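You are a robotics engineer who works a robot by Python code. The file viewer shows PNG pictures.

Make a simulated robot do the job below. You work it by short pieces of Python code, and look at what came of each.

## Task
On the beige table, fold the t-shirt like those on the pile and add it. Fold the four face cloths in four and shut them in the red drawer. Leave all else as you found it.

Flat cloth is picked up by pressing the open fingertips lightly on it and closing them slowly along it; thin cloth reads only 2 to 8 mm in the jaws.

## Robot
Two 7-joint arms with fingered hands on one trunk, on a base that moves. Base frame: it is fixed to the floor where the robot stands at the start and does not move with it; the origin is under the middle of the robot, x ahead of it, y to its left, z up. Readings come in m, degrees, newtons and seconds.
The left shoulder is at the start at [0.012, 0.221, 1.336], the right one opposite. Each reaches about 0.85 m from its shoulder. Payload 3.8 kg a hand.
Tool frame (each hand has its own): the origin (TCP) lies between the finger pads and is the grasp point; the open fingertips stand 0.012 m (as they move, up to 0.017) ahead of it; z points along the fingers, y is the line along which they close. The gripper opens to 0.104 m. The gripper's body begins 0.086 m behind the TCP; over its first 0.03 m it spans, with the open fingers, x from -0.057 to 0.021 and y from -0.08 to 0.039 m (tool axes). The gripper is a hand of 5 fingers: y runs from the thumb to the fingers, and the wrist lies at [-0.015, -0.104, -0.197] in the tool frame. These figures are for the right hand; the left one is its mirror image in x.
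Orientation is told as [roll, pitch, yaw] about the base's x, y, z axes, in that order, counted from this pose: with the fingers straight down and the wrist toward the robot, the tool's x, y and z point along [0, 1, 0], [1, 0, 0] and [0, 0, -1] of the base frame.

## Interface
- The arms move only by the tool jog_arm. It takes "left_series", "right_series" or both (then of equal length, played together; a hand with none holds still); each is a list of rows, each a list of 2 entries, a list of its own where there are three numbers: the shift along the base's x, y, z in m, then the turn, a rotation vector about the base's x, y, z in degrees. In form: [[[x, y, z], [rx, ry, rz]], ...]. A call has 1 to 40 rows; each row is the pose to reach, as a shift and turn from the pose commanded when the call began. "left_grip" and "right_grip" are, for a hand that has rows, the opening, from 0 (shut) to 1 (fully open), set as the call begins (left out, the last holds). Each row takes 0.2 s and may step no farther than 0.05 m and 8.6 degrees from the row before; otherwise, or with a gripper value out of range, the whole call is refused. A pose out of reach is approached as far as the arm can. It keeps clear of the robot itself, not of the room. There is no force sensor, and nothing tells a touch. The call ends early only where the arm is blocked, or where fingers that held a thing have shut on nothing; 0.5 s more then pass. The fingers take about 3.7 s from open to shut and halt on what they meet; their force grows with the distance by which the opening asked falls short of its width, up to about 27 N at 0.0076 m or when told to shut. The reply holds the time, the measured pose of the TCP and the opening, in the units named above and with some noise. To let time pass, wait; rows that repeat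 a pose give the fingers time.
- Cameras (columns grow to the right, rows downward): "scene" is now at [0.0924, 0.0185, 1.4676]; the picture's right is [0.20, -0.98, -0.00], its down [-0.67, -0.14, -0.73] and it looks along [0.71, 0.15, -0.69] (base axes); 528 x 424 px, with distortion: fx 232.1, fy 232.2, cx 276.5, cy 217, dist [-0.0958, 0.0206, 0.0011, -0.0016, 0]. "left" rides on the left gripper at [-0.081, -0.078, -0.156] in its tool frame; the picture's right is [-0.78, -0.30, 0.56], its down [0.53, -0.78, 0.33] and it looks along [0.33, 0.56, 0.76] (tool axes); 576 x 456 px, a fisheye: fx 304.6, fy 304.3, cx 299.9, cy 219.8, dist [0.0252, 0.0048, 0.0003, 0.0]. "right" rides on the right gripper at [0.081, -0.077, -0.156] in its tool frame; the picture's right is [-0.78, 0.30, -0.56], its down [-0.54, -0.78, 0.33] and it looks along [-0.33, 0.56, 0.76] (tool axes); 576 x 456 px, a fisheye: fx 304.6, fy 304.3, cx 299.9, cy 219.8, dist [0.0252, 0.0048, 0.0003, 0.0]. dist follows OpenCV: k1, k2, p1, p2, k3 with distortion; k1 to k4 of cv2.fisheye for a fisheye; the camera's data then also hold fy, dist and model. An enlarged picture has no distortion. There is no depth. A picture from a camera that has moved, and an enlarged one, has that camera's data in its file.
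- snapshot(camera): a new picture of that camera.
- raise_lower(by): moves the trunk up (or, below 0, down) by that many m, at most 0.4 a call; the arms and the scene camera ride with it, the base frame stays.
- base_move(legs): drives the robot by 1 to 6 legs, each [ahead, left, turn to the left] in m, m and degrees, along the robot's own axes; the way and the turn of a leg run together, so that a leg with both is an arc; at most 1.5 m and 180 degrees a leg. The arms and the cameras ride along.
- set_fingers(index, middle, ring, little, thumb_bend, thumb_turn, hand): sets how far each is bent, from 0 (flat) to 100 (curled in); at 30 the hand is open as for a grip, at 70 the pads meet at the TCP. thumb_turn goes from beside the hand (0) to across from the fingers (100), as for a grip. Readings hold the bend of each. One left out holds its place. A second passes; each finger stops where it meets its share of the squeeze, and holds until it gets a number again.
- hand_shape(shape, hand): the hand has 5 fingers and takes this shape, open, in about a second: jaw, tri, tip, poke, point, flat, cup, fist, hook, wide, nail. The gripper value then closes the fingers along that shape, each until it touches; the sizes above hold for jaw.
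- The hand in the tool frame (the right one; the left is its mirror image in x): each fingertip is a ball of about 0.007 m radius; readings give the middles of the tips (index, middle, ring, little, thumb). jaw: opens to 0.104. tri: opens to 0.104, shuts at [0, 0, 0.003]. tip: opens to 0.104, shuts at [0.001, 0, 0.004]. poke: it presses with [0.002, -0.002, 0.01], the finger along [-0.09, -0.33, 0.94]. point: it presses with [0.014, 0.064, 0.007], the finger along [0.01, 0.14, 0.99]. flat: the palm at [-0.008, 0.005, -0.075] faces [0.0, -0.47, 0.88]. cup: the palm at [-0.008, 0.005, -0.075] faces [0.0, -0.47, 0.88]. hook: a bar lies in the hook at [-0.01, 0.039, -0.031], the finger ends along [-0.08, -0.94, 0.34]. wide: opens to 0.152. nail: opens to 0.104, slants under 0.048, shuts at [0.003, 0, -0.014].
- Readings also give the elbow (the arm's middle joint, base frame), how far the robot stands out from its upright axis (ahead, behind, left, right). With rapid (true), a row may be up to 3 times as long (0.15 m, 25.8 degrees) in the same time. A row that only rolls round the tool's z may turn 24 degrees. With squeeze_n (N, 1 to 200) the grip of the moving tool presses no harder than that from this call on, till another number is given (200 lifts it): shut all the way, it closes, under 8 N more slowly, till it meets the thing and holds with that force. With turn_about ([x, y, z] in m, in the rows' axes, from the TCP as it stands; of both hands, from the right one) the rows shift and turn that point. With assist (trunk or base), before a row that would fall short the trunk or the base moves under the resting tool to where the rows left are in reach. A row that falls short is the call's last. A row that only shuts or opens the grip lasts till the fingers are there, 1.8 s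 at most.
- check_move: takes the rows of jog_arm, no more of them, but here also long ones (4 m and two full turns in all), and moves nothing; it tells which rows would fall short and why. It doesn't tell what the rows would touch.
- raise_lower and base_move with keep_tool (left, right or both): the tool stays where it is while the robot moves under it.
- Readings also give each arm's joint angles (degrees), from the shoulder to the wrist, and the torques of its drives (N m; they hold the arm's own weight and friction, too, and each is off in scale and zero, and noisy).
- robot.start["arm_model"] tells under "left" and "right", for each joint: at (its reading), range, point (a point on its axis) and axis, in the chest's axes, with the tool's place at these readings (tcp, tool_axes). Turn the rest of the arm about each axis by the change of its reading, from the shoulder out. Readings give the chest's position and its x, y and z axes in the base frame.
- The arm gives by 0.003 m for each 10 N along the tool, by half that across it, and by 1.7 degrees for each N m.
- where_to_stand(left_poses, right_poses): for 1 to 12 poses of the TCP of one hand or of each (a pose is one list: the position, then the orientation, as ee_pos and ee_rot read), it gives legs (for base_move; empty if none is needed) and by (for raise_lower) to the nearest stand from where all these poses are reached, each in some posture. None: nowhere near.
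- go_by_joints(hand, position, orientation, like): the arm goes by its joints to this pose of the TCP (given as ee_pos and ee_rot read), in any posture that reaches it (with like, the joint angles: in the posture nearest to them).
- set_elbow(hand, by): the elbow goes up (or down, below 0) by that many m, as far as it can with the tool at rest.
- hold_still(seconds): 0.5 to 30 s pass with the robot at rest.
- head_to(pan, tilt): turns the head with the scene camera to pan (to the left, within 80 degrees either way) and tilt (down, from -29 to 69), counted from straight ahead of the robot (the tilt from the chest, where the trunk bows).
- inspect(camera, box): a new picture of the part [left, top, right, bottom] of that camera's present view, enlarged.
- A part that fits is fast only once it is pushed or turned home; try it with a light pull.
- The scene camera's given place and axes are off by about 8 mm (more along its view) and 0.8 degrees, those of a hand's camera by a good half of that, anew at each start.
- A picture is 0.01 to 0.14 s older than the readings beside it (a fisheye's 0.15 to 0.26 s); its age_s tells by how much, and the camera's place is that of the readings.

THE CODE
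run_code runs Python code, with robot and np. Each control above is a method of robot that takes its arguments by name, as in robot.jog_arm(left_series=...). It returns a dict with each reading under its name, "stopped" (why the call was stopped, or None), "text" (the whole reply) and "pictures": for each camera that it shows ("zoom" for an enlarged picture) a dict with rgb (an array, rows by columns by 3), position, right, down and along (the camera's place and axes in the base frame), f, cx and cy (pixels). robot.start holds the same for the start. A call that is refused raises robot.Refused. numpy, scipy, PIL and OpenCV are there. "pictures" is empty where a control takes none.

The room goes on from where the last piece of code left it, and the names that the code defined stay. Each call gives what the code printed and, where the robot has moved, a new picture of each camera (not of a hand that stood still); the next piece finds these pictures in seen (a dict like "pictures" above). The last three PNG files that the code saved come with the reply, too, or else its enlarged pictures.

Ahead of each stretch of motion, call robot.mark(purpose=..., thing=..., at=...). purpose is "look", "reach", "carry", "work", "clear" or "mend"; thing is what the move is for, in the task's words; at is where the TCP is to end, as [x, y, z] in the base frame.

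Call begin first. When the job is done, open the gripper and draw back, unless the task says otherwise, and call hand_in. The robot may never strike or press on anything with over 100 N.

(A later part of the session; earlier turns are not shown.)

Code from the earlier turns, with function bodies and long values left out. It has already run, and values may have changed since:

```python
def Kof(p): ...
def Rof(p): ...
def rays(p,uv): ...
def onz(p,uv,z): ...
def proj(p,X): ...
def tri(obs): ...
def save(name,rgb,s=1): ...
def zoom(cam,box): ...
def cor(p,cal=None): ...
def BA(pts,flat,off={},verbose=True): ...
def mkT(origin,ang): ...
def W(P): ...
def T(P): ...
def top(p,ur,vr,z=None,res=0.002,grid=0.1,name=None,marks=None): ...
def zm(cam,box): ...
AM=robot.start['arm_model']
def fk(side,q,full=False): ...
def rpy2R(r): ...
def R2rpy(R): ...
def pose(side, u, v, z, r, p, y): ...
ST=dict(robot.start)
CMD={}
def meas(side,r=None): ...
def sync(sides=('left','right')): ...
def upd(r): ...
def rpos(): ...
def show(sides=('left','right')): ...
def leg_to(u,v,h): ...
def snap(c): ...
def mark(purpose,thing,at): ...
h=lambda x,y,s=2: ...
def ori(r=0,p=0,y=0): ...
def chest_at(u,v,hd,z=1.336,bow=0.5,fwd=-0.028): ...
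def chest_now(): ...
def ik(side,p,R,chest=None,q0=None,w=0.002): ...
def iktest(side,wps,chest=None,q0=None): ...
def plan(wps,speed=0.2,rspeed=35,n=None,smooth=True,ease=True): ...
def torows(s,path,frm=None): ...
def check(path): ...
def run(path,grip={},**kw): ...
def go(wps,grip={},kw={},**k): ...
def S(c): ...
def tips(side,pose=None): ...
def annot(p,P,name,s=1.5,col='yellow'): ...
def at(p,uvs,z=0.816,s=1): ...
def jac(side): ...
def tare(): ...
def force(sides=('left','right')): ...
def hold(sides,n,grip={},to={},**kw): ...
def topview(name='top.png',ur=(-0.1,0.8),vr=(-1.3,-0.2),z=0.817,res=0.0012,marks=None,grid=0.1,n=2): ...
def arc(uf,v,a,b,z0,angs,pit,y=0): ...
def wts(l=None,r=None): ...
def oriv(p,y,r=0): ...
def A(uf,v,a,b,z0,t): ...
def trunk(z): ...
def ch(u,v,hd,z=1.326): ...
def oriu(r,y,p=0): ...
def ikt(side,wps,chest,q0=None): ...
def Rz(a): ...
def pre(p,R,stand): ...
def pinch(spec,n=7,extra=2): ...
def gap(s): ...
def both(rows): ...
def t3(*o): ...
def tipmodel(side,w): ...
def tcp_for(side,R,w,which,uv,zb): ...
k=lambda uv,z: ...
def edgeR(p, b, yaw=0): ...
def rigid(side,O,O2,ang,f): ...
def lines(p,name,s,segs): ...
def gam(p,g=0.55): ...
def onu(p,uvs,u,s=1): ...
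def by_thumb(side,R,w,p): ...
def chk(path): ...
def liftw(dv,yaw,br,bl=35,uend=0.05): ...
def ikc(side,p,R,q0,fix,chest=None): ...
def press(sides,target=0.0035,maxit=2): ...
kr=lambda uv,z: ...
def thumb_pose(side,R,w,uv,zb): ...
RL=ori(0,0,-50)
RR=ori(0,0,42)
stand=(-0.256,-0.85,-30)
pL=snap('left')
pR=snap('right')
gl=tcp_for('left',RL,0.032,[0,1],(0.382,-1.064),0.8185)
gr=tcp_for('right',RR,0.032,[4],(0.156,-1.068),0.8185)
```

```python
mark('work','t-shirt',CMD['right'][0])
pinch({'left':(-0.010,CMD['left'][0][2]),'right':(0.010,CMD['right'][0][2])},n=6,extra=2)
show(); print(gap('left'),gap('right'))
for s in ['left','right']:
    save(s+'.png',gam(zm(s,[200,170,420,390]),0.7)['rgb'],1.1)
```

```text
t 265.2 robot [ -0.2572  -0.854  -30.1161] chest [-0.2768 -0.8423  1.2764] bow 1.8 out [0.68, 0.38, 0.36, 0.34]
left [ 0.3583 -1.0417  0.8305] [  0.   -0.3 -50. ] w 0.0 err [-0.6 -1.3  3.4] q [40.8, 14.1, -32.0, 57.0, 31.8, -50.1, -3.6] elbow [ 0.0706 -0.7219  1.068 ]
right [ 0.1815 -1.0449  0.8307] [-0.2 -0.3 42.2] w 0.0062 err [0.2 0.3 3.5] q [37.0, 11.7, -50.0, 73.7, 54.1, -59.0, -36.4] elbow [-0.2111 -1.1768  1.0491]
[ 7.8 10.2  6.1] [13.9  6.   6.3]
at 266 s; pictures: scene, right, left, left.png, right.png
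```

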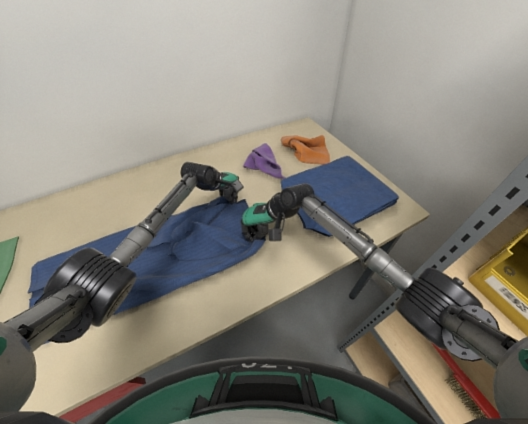

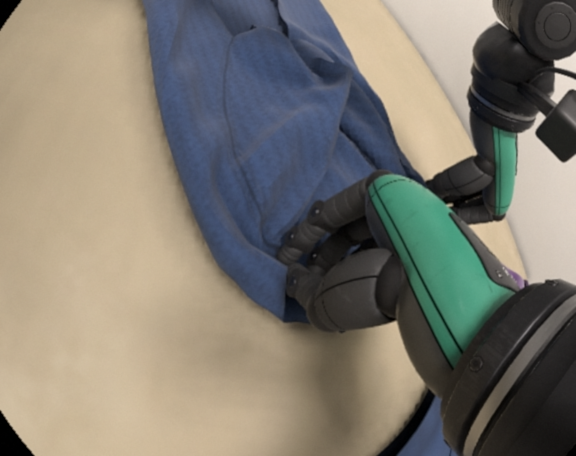

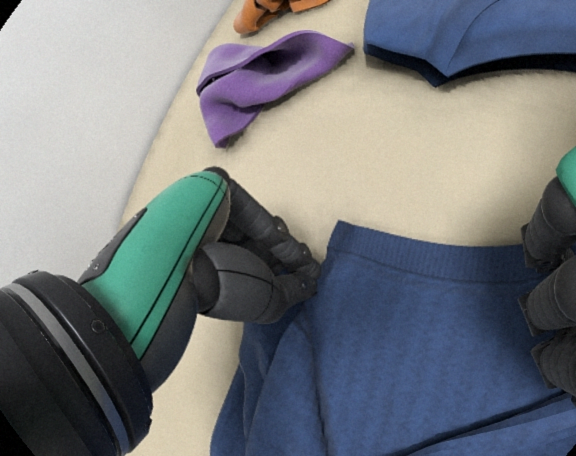

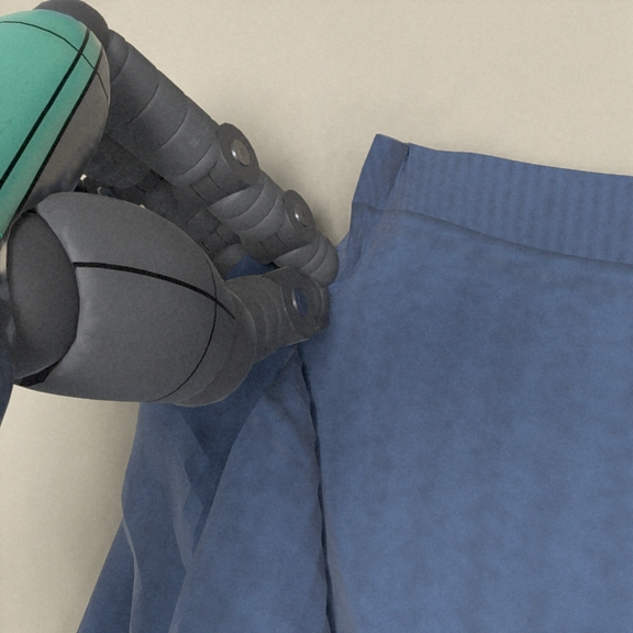

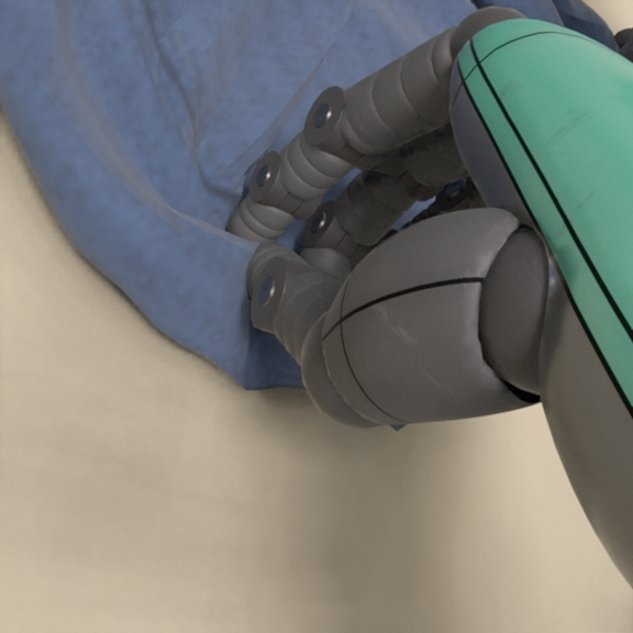

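```python
mark('work','t-shirt',(0.18,-1.035,0.885))
go({'left':[((0.360,-1.040,0.855),RL),((0.364,-1.028,0.885),RL)],'right':[((0.181,-1.043,0.855),RR),((0.179,-1.031,0.885),RR)]},speed=0.07)
show(); print(gap('left'),gap('right'))
save('z.png',gam(zm('scene',[190,160,310,270]),0.7)['rgb'],1.6)
```

```text
STOPPED: stopped in row 6 (right hand): the held thing left the tool; the commanded pose is now the measured one
OFF [] t: 267.7
left_ee_pos: [1.366, -0.2689, 0.8849]
left_ee_rot: [0.0, -0.1, -29.9]
left_gripper_width: 0.0
left_shape: jaw
left_bend: [71.0, 69.0, 72.0, 72.0, 70.0, 100.0]
left_fingertips: [[-0.0057, 0.0008, 0.0031], [0.0141, 0.0061, 0.0049], [0.0287, 0.0005, -0.0005], [0.0431, 0.0005, -0.012], [0.0025, -0.002, 0.0019]]
left_joint angles: [40.9, 18.2, -30.1, 67.5, 32.8, -59.0, -1.4]
left_joint torques: [16.94, 2.21, 4.06, 6.55, -0.18, 0.81, -0.13]
left_elbow: [0.9859, -0.06, 1.0719]
right_ee_pos: [1.193, -0.3352, 0.8843]
right_ee_rot: [-0.1, 0.1, 62.1]
right_gripper_width: 0.0
right_shape: jaw
rig
Traceback (most recent call last):
  File "code108", line 2, in <module>
    go({'left':[((0.360,-1.040,0.855),RL),((0.364,-1.028,0.885),RL)],'right':[((0.181,-1.043,0.855),RR),((0.179,-1.031,0.885),RR)]},speed=0.07)
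    ~~^^^^^^^^^^^^^^^^^^^^^^^^^^^^^^^^^^^^^^^^^^^^^^^^^^^^^^^^^^^^^^^^^^^^^^^^^^^^^^^^^^^^^^^^^^^^^^^^^^^^^^^^^^^^^^^^^^^^^^^^^^^^^^^^^^^^^^^^^
  File "code11", line 62, in go
    def go(wps,grip={},kw={},**k): return run(plan(wps,**k),grip,**kw)
                                          ~~~^^^^^^^^^^^^^^^^^^^^^^^^^
  File "code11", line 60, in run
    print('OFF',bad,r['text'][:600]); sync(list(path)); raise RuntimeError('stopped')
                                                        ^^^^^^^^^^^^^^^^^^^^^^^^^^^^^
RuntimeError: stopped
at 268 s; pictures: scene, right, left
```

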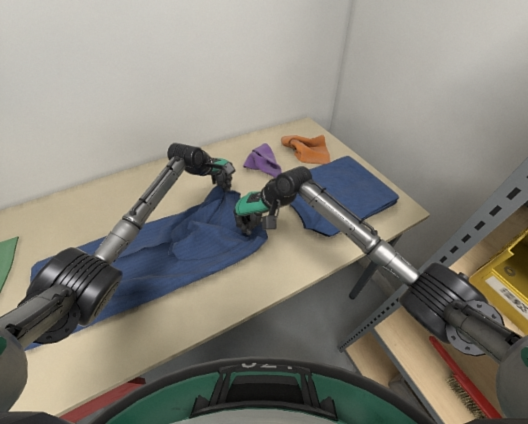

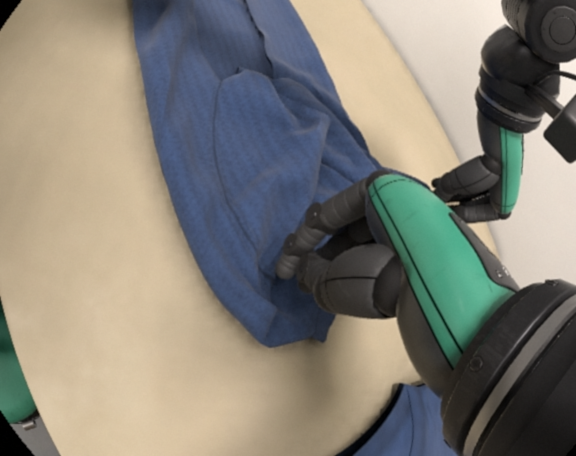

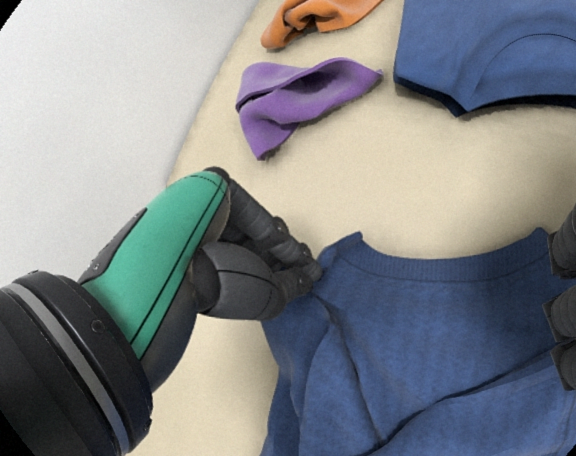

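```python
show(); print(gap('left'),gap('right'))
zR=zm('right',[200,200,380,380]); save('right.png',gam(zR,0.7)['rgb'],1.6)
pR=snap('right')
print(at(pR,[(268,347),(326,341),(275,310),(265,275),(240,325)],0.82))
zL=zm('left',[250,190,576,456]); save('left.png',gam(zL,0.7)['rgb'],1.5)
```

```text
t 267.7 robot [ -0.2572  -0.854  -30.1161] chest [-0.275  -0.8428  1.2766] bow 1.9 out [0.68, 0.38, 0.37, 0.34]
left [ 0.3644 -1.0288  0.8849] [  0.   -0.1 -49.9] w 0.0 err [0. 0. 0.] q [40.9, 18.2, -30.1, 67.5, 32.8, -59.0, -1.4] elbow [ 0.0788 -0.7024  1.0719]
right [ 0.1792 -1.0319  0.8843] [-0.1  0.1 42.1] w 0.0 err [0. 0. 0.] q [38.7, 12.9, -49.5, 82.9, 52.2, -65.8, -28.6] elbow [-0.2082 -1.1865  1.0549]
[2.8 8.1 2.5] [-10.  -11.   -9.1]
[[ 0.1678 -1.075   0.82  ]
 [ 0.2221 -1.0971  0.82  ]
 [ 0.1872 -1.0504  0.82  ]
 [ 0.1913 -1.0204  0.82  ]
 [ 0.1535 -1.0491  0.82  ]]
at 268 s; pictures: right.png, left.png
```

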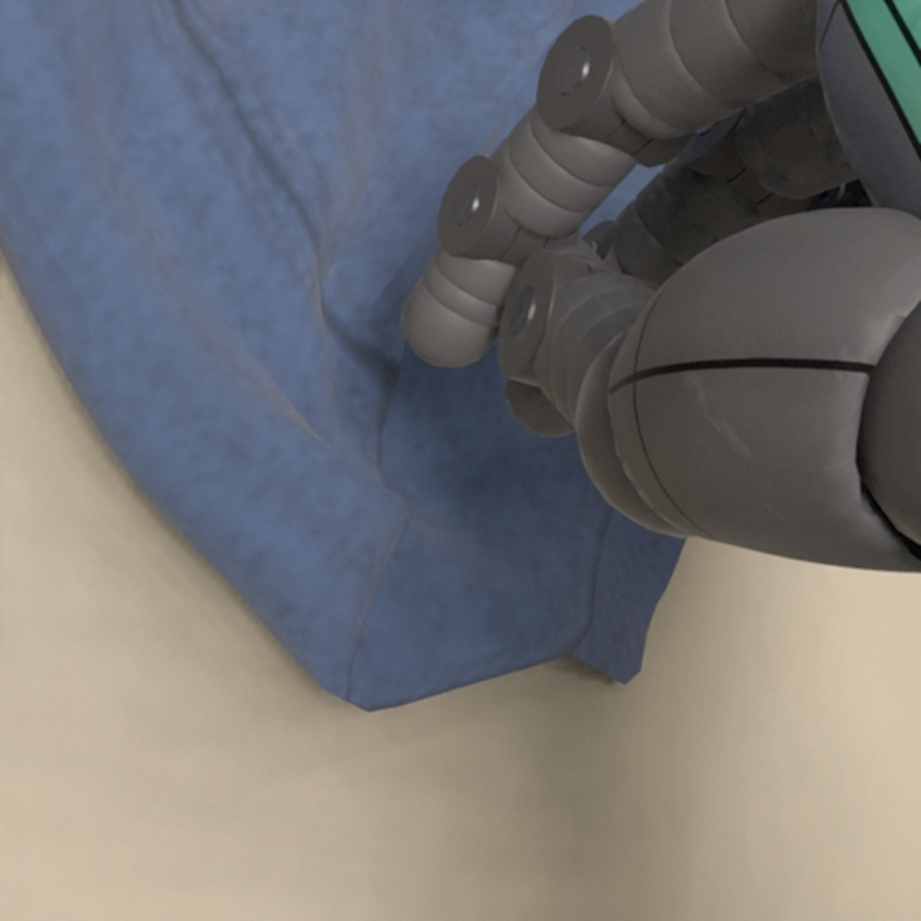

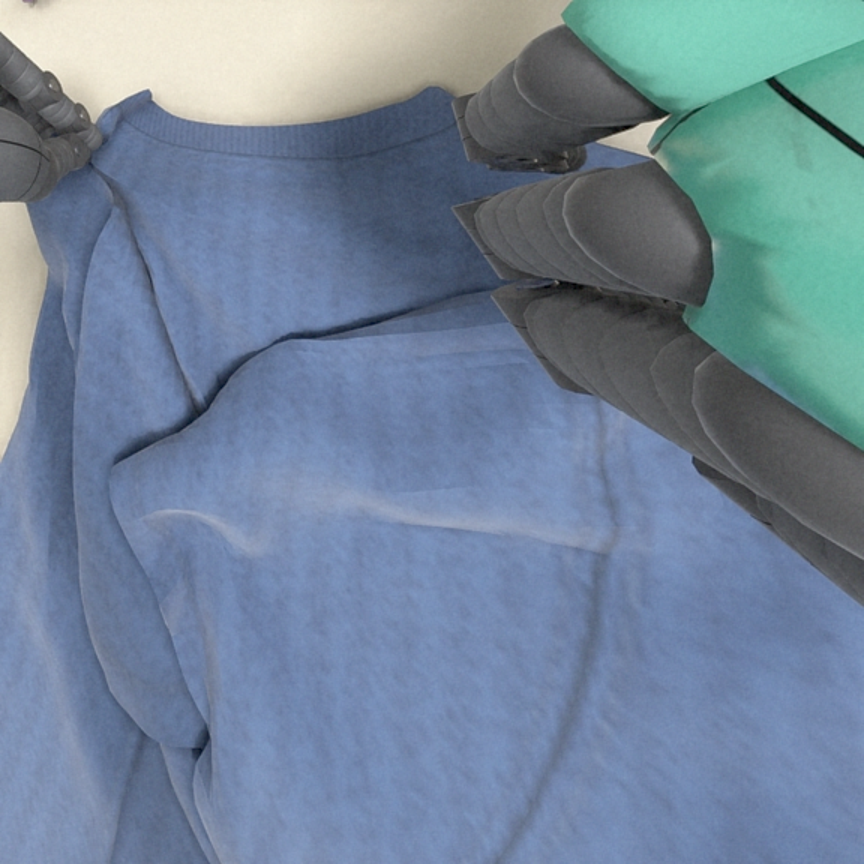

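```python
gr=tcp_for('right',RR,0.042,[4],(0.178,-1.068),0.8165); print(gr)
path=plan({'right':[(gr+[0,0,0.03],RR),(gr+[0,0,0.014],RR),(gr,RR)]},n=11)
print(chk(path))
mark('mend','t-shirt',gr)
run(path,grip={'right':0.41})
press(['right'],target=0.004)
show(); print(gap('left'),gap('right'))
save('right.png',gam(zm('right',[200,170,420,390]),0.7)['rgb'],1.1)
```

```text
[ 0.1996 -1.0486  0.8275]
['every row is in reach']
give {'right': np.float64(3.0)}
t 270.4 robot [ -0.2572  -0.854  -30.1161] chest [-0.2756 -0.8428  1.2766] bow 1.9 out [0.68, 0.38, 0.37, 0.33]
left [ 0.364  -1.0289  0.885 ] [  0.   -0.1 -49.9] w 0.0 err [-0.5 -0.1  0.1] q [40.9, 18.2, -30.2, 67.4, 32.8, -59.0, -1.4] elbow [ 0.0788 -0.7024  1.0719]
right [ 0.2002 -1.0479  0.8305] [-0.2 -0.1 42.2] w 0.0428 err [0.6 0.7 3. ] q [39.6, 8.6, -49.5, 67.8, 54.8, -58.7, -38.7] elbow [-0.1935 -1.1694  1.0561]
[2.8 8.1 2.5] [56.8 57.6 58.5]
at 270 s; pictures: scene, right, right.png
```

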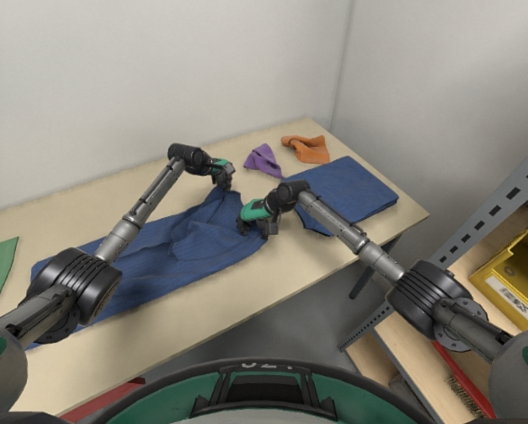

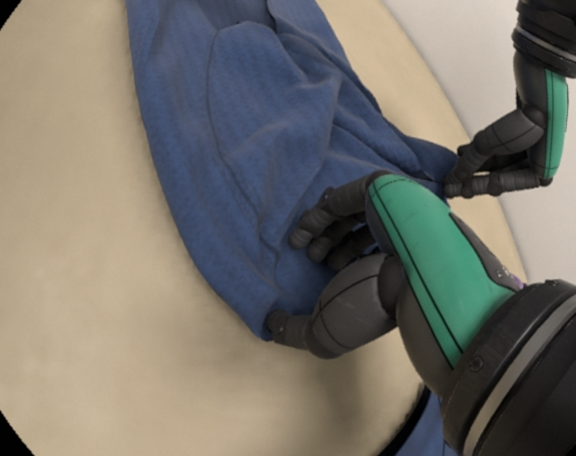

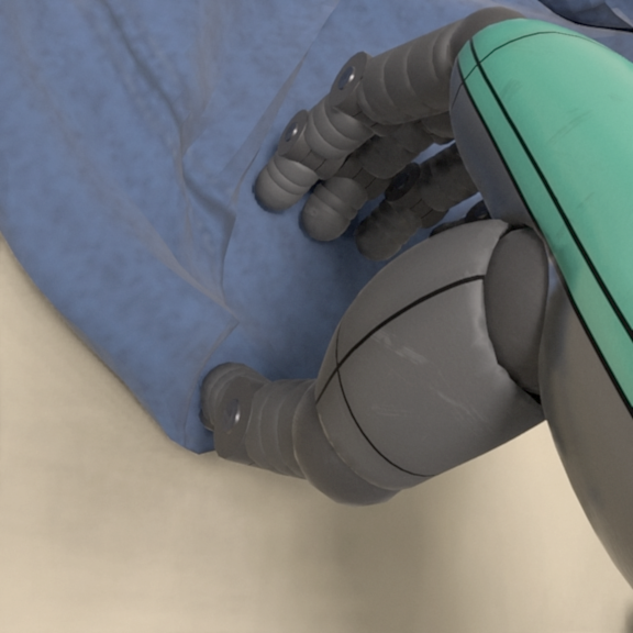

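```python
pinch({'right':(0.017,0.8262)},n=8,extra=2)
show(); print(gap('left'),gap('right'))
save('right.png',gam(zm('right',[200,170,420,390]),0.7)['rgb'],1.1)
```

```text
t 273.0 robot [ -0.2572  -0.854  -30.1161] chest [-0.276  -0.8424  1.2766] bow 1.9 out [0.68, 0.38, 0.37, 0.33]
left [ 0.3634 -1.0289  0.8855] [  0.   -0.2 -49.9] w 0.0 err [-1.  -0.1  0.6] q [40.9, 18.2, -30.1, 67.4, 32.8, -59.0, -1.4] elbow [ 0.0788 -0.7024  1.0719]
right [ 0.2126 -1.0371  0.8308] [-0.2  0.  42.2] w 0.0 err [0.4 0.1 4.6] q [41.3, 5.5, -50.0, 63.8, 54.3, -58.0, -38.9] elbow [-0.1799 -1.1585  1.0609]
[2.8 9.1 2.5] [13.1 13.9 10.3]
at 273 s; pictures: scene, right, right.png
```

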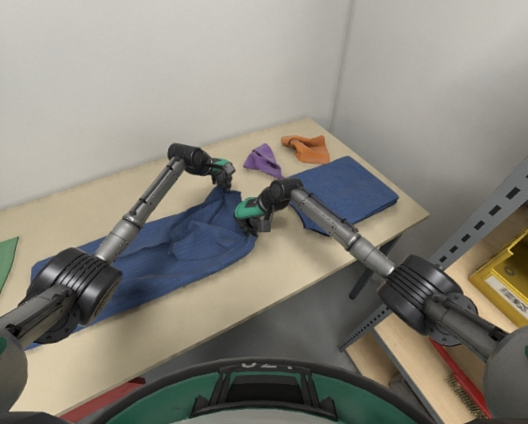

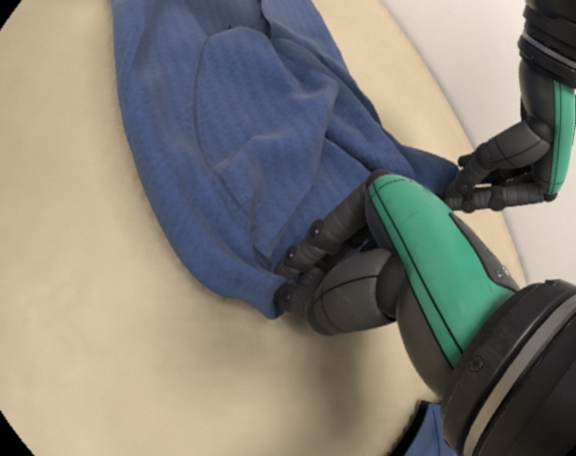

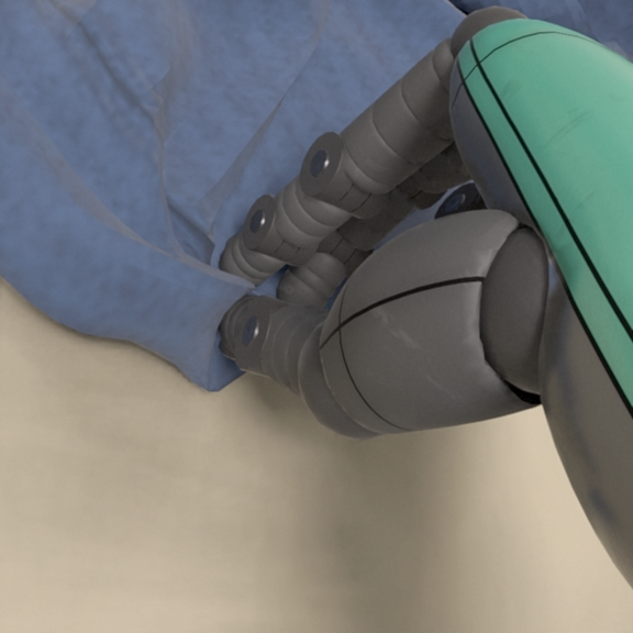

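```python
wl=[((0.368,-1.026,0.890),RL),((0.370,-0.985,0.94),RL),((0.372,-0.92,0.98),RL),((0.373,-0.86,0.995),RL)]
wr=[((0.209,-1.029,0.885),RR),((0.208,-0.988,0.94),RR),((0.209,-0.923,0.98),RR),((0.210,-0.863,0.995),RR)]
path=plan({'left':wl,'right':wr},speed=0.14)
print(chk(path))
mark('work','t-shirt',wr[-1][0])
run(path)
show(); print(gap('left'),gap('right'))
```

```text
['every row is in reach']
t 275.7 robot [ -0.2572  -0.854  -30.1161] chest [-0.2748 -0.8424  1.277 ] bow 1.9 out [0.6, 0.38, 0.48, 0.33]
left [ 0.3734 -0.8601  0.9955] [  0.   -0.2 -49.9] w 0.0 err [ 0.4 -0.1  0.5] q [29.2, 41.7, -12.9, 94.5, 50.8, -74.5, -6.2] elbow [ 0.0749 -0.5702  1.0909]
right [ 0.2097 -0.8628  0.9953] [-0.1 -0.  42. ] w 0.0 err [-0.3  0.2  0.3] q [58.2, -3.3, -66.8, 80.7, 51.4, -68.3, -0.5] elbow [-0.1146 -1.1397  1.125 ]
[1.3 6.6 1. ] [12.6 13.9 10.7]
at 276 s; pictures: scene, right, left
```

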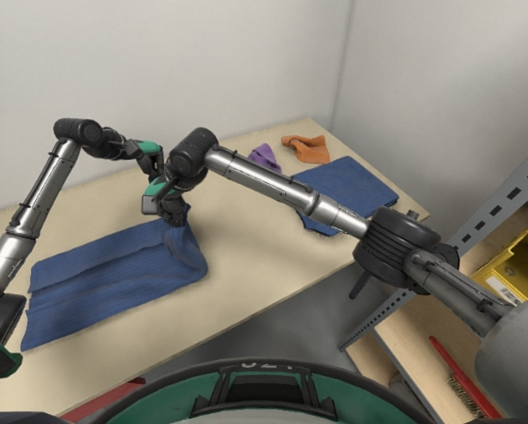

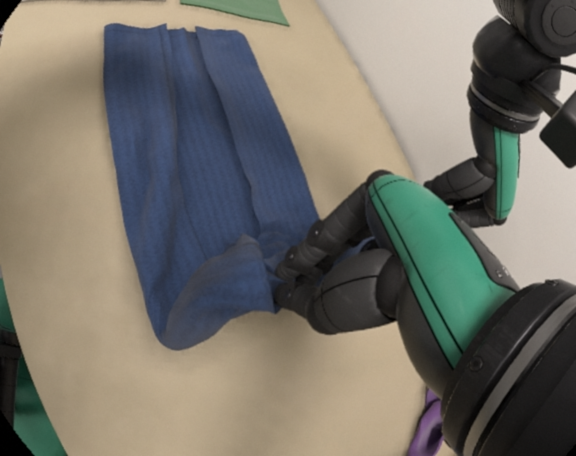

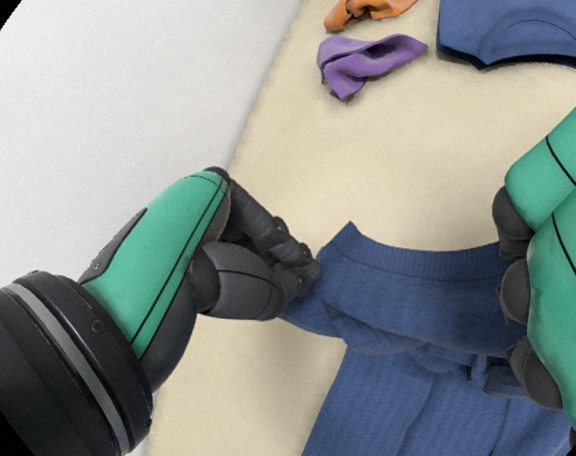

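```python
r=rpos()
mark('work','t-shirt',(0.21,-0.62,0.995))
upd(robot.base_move(legs=[leg_to(r[0],r[1]+0.24,r[2])])); sync(); print(ST['stopped']); show(); print(gap('left'),gap('right'))
topview(vr=(-1.0,-0.25),ur=(0,0.6),res=0.0009,n=1)
```

```text
None
t 278.2 robot [ -0.2611  -0.6114 -29.9161] chest [-0.2758 -0.6045  1.2767] bow 1.9 out [0.6, 0.39, 0.48, 0.36]
left [ 0.3719 -0.6217  0.9951] [  0.1  -0.1 -49.9] w 0.0 err [0. 0. 0.] q [29.2, 41.7, -13.0, 94.5, 50.8, -74.5, -6.2] elbow [ 0.074  -0.3304  1.091 ]
right [ 0.2094 -0.6245  0.995 ] [ 0.  -0.1 42. ] w 0.0 err [0. 0. 0.] q [58.1, -3.4, -66.7, 80.5, 51.4, -68.2, -0.6] elbow [-0.1152 -0.8989  1.1239]
[1.3 6.6 1. ] [12.6 13.9 10.7]
at 278 s; pictures: scene, right, left, top.png
```

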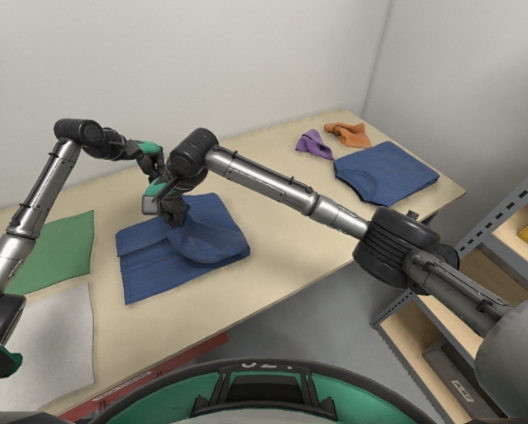

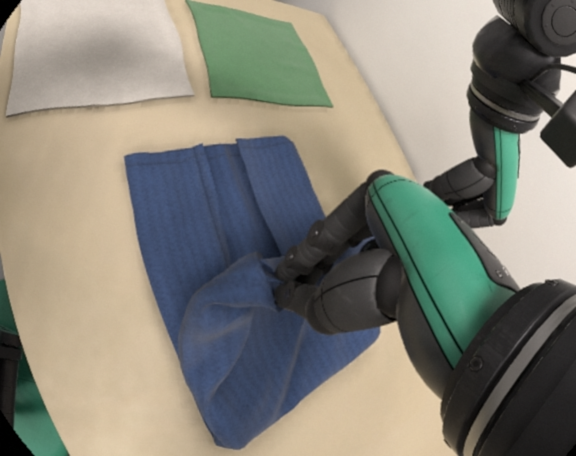

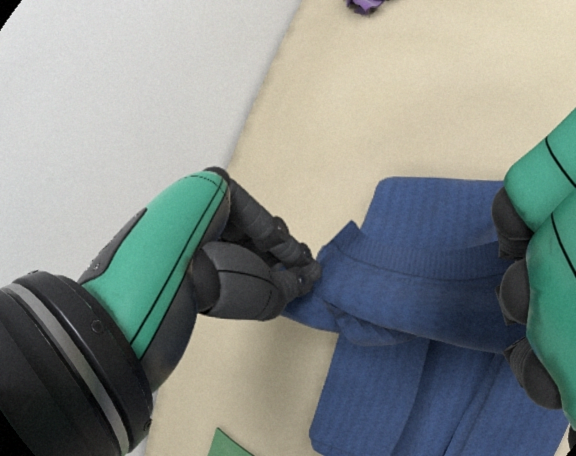

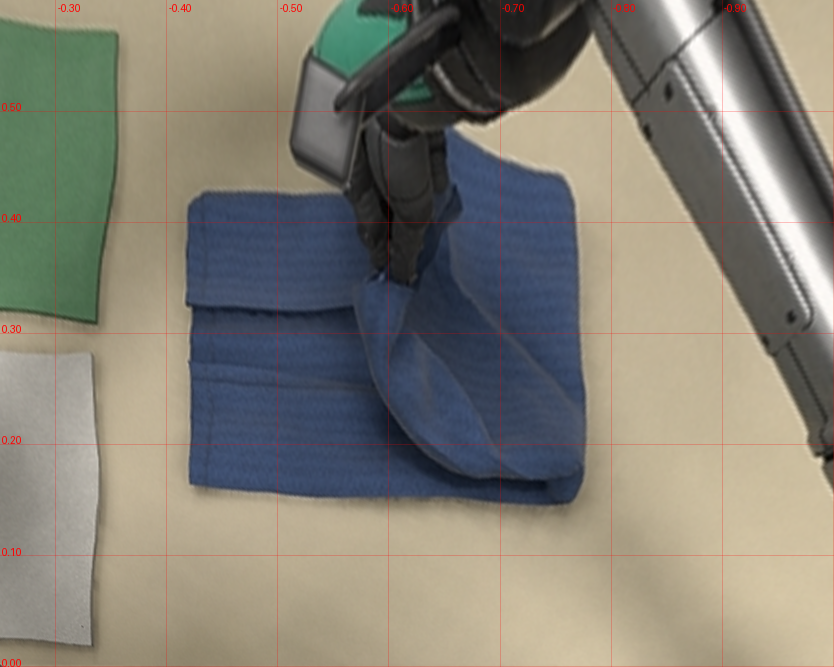

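```python
wl=[((0.375,-0.56,0.955),RL),((0.377,-0.497,0.90),RL),((0.378,-0.460,0.856),RL)]
wr=[((0.210,-0.563,0.955),RR),((0.210,-0.50,0.90),RR),((0.210,-0.463,0.856),RR)]
path=plan({'left':wl,'right':wr},speed=0.12)
print(chk(path))
mark('work','t-shirt',wr[-1][0])
run(path)
show(); print(gap('left'),gap('right'))
topview(vr=(-1.0,-0.25),ur=(0,0.6),res=0.0009,n=1,z=0.825)
```

```text
["right hand would fall short: row 8, 9, 10 (row 8: the arm would meet the robot's body; short by 0.024 m and 0.0 degrees; no clear posture reaches the "]
OFF ['left', 'right'] t: 281.1
left_ee_pos: [1.1909, 0.2505, 0.8845]
left_ee_rot: [-0.1, -0.2, -29.8]
left_gripper_width: 0.0
left_shape: jaw
left_bend: [71.0, 68.0, 72.0, 72.0, 70.0, 100.0]
left_fingertips: [[-0.0057, 0.0008, 0.0031], [0.0135, 0.0061, 0.0057], [0.0287, 0.0005, -0.0005], [0.0431, 0.0005, -0.012], [0.0017, -0.0005, 0.002]]
left_joint angles: [6.6, 48.2, 1.0, 86.1, 64.3, -59.1, -27.7]
left_joint torques: [9.7, 10.91, 6.27, 5.41, -0.07, 0.78, -0.12]
left_elbow: [0.7781, 0.33, 1.0851]
right_ee_pos: [1.0398, 0.1756, 0.9016]
right_ee_rot: [-0.1, -0.1, 62.1]
right_gripper_width: 0.0
right_shape: jaw
right
Traceback (most recent call last):
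  File "code114", line 6, in <module>
    run(path)
    ~~~^^^^^^
  File "code11", line 60, in run
    print('OFF',bad,r['text'][:600]); sync(list(path)); raise RuntimeError('stopped')
                                                        ^^^^^^^^^^^^^^^^^^^^^^^^^^^^^
RuntimeError: stopped
at 281 s; pictures: scene, right, left
```

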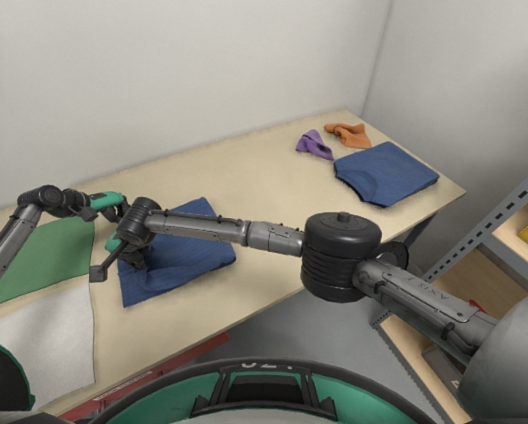

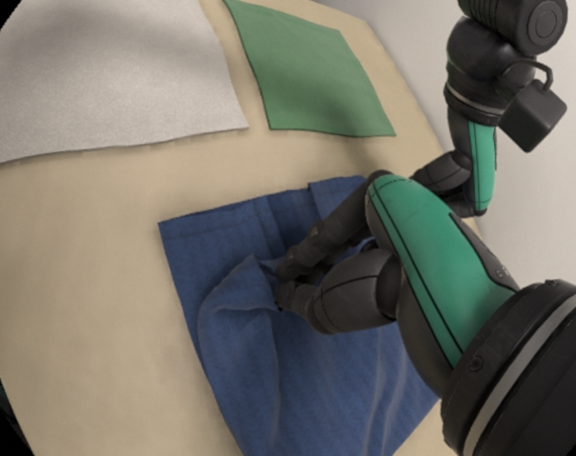

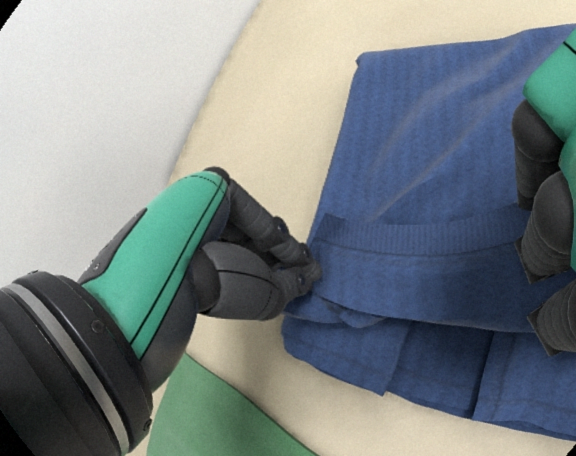

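```python
_run0=run
def run(path,grip={},check=True,**kw):
    if check:
        c=chk(path)
        if not any('every row' in l for l in c): print(c); raise RuntimeError('not in reach, nothing moved')
    return _run0(path,grip,**kw)
r=rpos()
mark('work','t-shirt',(0.21,-0.463,0.856))
upd(robot.base_move(legs=[leg_to(-0.262,-0.50,-30)],keep_tool='both')); sync(); print(ST['stopped']); show()
go({'left':[((0.378,-0.462,0.856),RL)],'right':[((0.210,-0.463,0.856),RR)]},speed=0.1)
show(); print(gap('left'),gap('right'))
topview(vr=(-1.0,-0.25),ur=(0,0.6),res=0.0009,n=1,z=0.825)
```

```text
None
t 284.1 robot [ -0.2581  -0.504  -29.9161] chest [-0.2771 -0.4933  1.2776] bow 1.9 out [0.59, 0.38, 0.47, 0.36]
left [ 0.3766 -0.4808  0.8841] [  0.   -0.1 -49.8] w 0.0 err [0. 0. 0.] q [19.9, 39.0, -11.8, 84.9, 50.5, -60.6, -16.1] elbow [ 0.0418 -0.2142  1.0659]
right [ 0.2094 -0.5005  0.9015] [-0.1 -0.1 42.2] w 0.0 err [0. 0. 0.] q [62.4, -3.2, -85.5, 71.1, 58.3, -49.0, 2.9] elbow [-0.1099 -0.7911  1.1359]
t 285.2 robot [ -0.2581  -0.504  -29.9161] chest [-0.2772 -0.4929  1.2778] bow 1.9 out [0.58, 0.38, 0.47, 0.36]
left [ 0.3778 -0.4612  0.8563] [ -0.   -0.2 -49.7] w 0.0 err [-0.2  0.8  0.3] q [17.5, 39.2, -10.9, 81.6, 52.6, -56.9, -20.3] elbow [ 0.0348 -0.2096  1.0631]
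right [ 0.2107 -0.4626  0.8566] [-0.2  0.  42.2] w 0.0 err [0.7 0.4 0.6] q [57.9, -11.1, -88.0, 60.1, 55.3, -44.1, 1.9] elbow [-0.1074 -0.7463  1.121 ]
[5.6 9.1 1.8] [12.6 13.9 10.7]
at 285 s; pictures: scene, right, left, top.png
```

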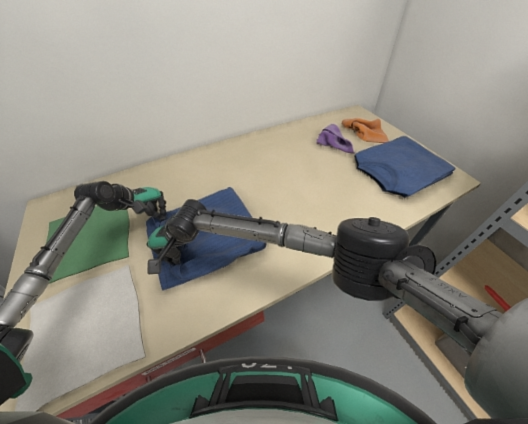

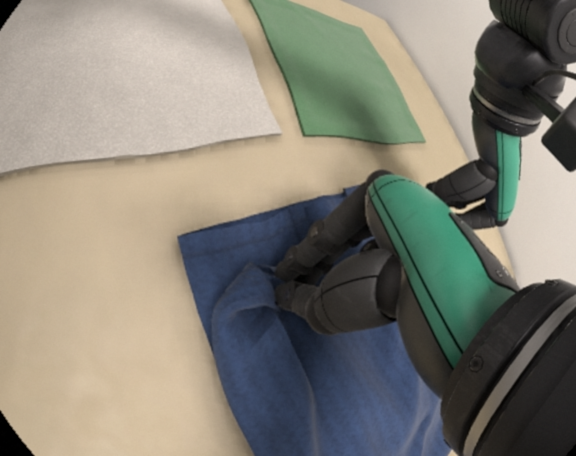

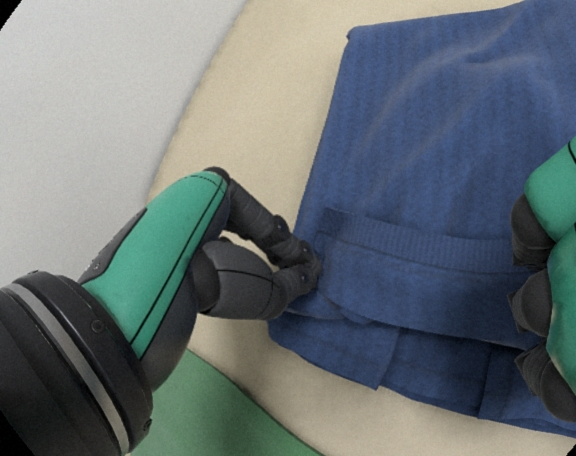

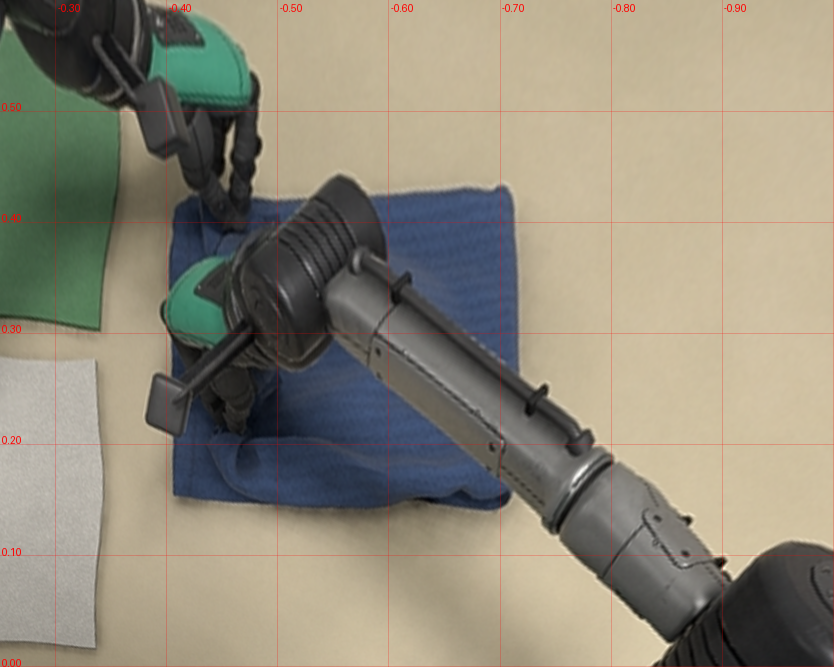

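```python
mark('work','t-shirt',(0.208,-0.442,0.852))
go({'left':[((0.380,-0.441,0.852),RL)],'right':[((0.207,-0.442,0.852),RR)]},speed=0.08)
mark('clear','t-shirt',(0.2,-0.50,0.92))
path=plan({'left':[((0.381,-0.440,0.853),RL),((0.382,-0.438,0.872),RL),((0.385,-0.45,0.92),RL)],'right':[((0.207,-0.441,0.853),RR),((0.206,-0.440,0.872),RR),((0.19,-0.49,0.92),RR)]},speed=0.1)
for s in path: path[s]=[(CMD[s][0],CMD[s][1])]*3+path[s]
run(path,grip={'left':0.25,'right':0.25})
show()
topview(vr=(-0.8,-0.3),ur=(0.05,0.5),res=0.0006,n=1,z=0.83,grid=0.05)
```

```text
t 289.1 robot [ -0.2581  -0.504  -29.9161] chest [-0.2772 -0.493   1.2778] bow 1.9 out [0.6, 0.38, 0.49, 0.36]
left [ 0.3844 -0.4499  0.9204] [ -0.   -0.2 -49.8] w 0.0255 err [-0.6  0.1  0.4] q [19.3, 43.8, -8.3, 87.6, 55.4, -64.2, -17.1] elbow [ 0.0461 -0.1935  1.0822]
right [ 0.1899 -0.4889  0.9201] [-0.2 -0.2 42.2] w 0.0246 err [-0.1  1.1  0.1] q [62.8, -1.2, -85.3, 78.5, 55.1, -52.3, 8.6] elbow [-0.1134 -0.8007  1.137 ]
at 289 s; pictures: scene, right, left, top.png
```

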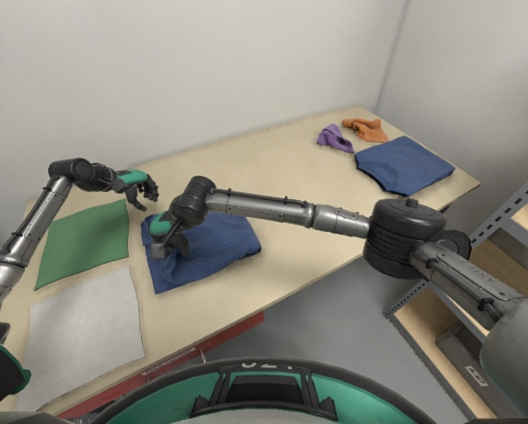

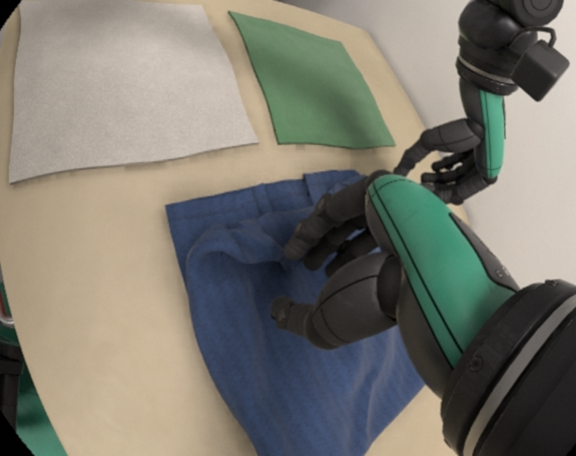

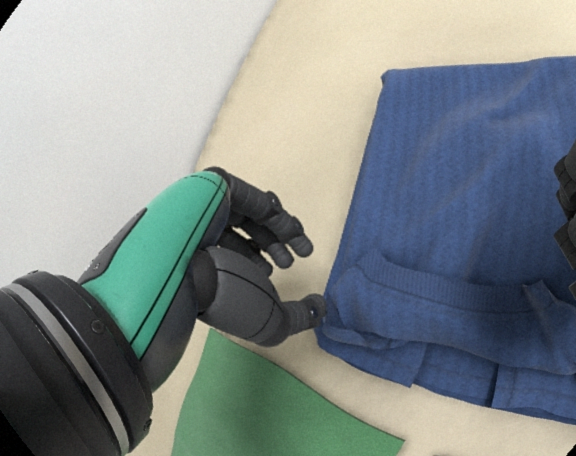

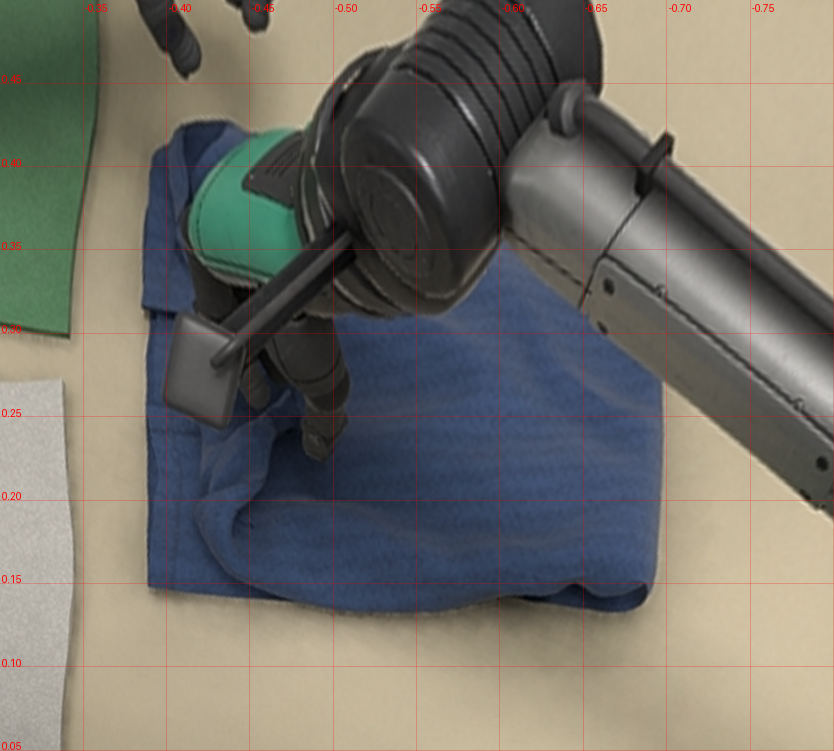

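```python
zL=zm('left',[300,200,576,440]); save('left.png',gam(zL,0.7)['rgb'],1.6)
zR=zm('right',[150,160,400,360]); save('right.png',gam(zR,0.7)['rgb'],1.6)
pL=snap('left'); pR=snap('right')
top([pL,zL],(0.1,0.5),(-0.75,-0.33),0.838,res=0.0005,name='top.png',grid=0.05)
print(AM['right']['range'])
```

```text
[[-66.0, 170.0], [-23.0, 147.0], [-147.0, 147.0], [2.0, 144.0], [-164.0, 164.0], [-115.0, 115.0], [-172.0, 172.0]]
at 289 s; pictures: left.png, right.png, top.png
```

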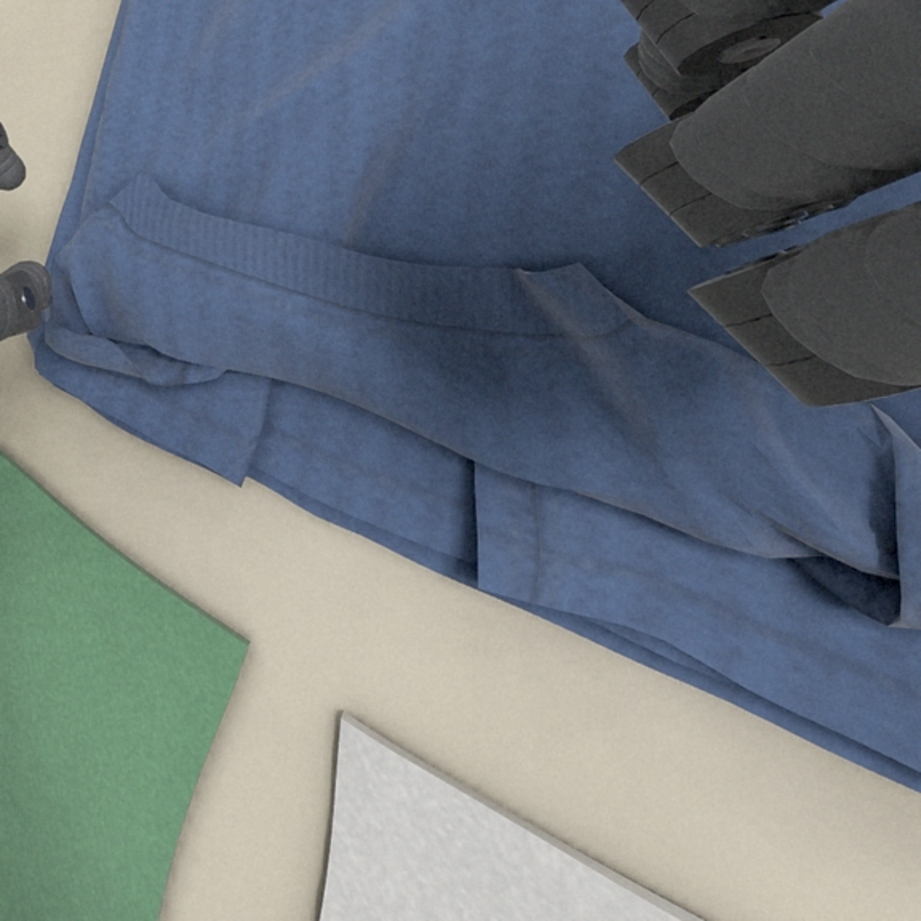

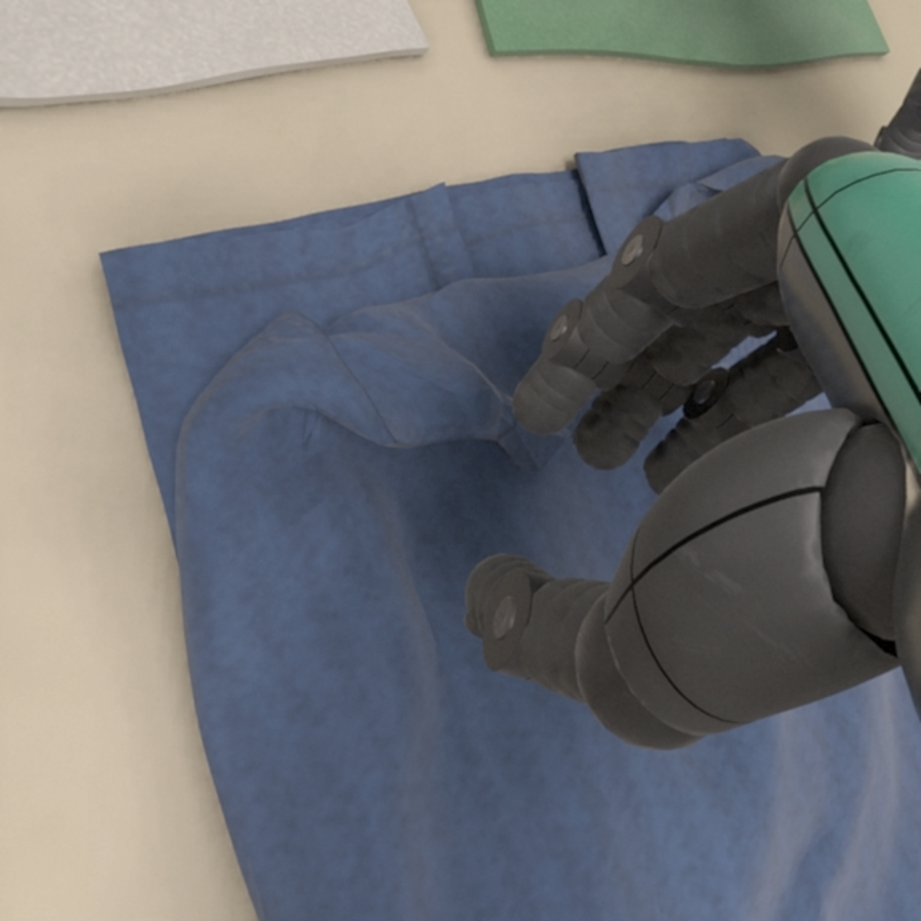

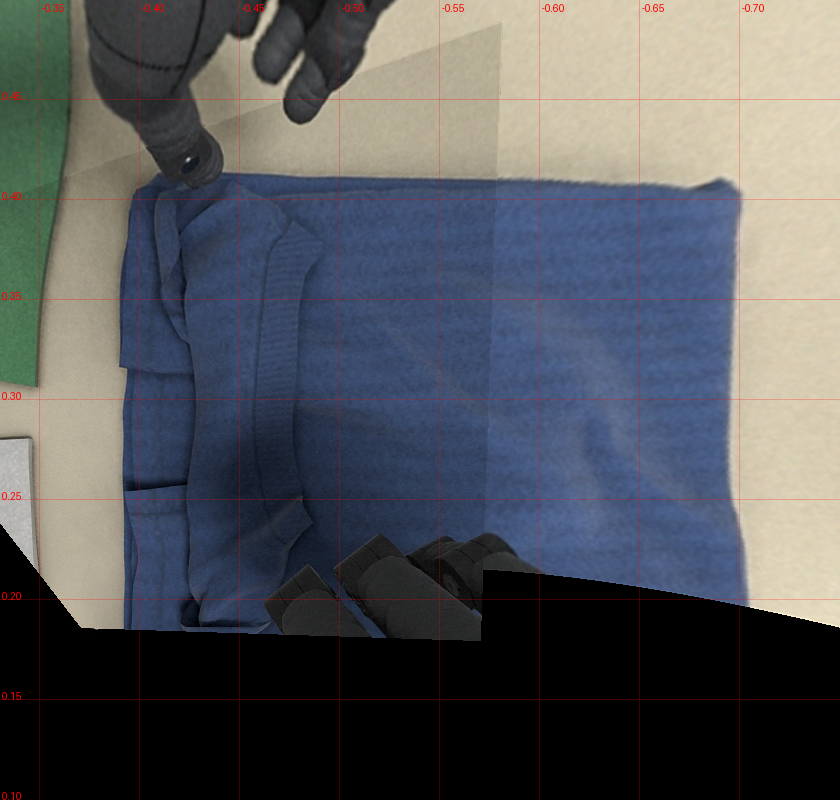

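```python
Ra=ori(0,-8,90)
p0=thumb_pose('right',Ra,0.013,(0.300,-0.528),0.835)
print(p0, p0+tipmodel('right',0.013)@Ra.T)
ikt('right',[(p0,Ra),(p0+[0,0.02,0],ori(0,-2,90))],chest_now())
path=plan({'right':[((0.235,-0.51,0.91),ori(0,-3,62)),(p0+[-0.005,0,0.03],Ra),(p0,Ra)],
           'left':[((0.43,-0.42,0.945),RL),((0.47,-0.395,0.955),RL),((0.47,-0.395,0.955),RL)]},speed=0.13,rspeed=40)
mark('work','t-shirt',p0)
run(path,grip={'right':0.13})
press(['right'],target=0.003,maxit=3)
show(); print(tips('right'))
```

```text
[ 0.3    -0.5141  0.847 ] [[ 0.294  -0.5001  0.8449]
 [ 0.311  -0.5001  0.8449]
 [ 0.3275 -0.4997  0.849 ]
 [ 0.343  -0.5005  0.862 ]
 [ 0.3    -0.528   0.842 ]]
  r [ 0.3   -0.514  0.847] err 66mm 8deg [ 66 -20 -90  23 120 -58 -94] elb [-0.08 -0.71  1.16] wr [ 0.22 -0.65  1.05]
  r [ 0.3   -0.494  0.847] err 69mm 9deg [ 66 -20 -90  28 111 -55 -85] elb [-0.08 -0.71  1.16] wr [ 0.22 -0.63  1.06]
['right hand would fall short: row 5, 6, 7, 8, 9 (row 5: joint 2 at its end (1 is at the shoulder); short by 0.008 m and 3.0 degrees; the last pose is i']
Traceback (most recent call last):
  File "code118", line 8, in <module>
    run(path,grip={'right':0.13})
    ~~~^^^^^^^^^^^^^^^^^^^^^^^^^^
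  File "code115", line 5, in run
    if not any('every row' in l for l in c): print(c); raise RuntimeError('not in reach, nothing moved')
                                                       ^^^^^^^^^^^^^^^^^^^^^^^^^^^^^^^^^^^^^^^^^^^^^^^^^
RuntimeError: not in reach, nothing moved
at 289 s; pictures: scene
```

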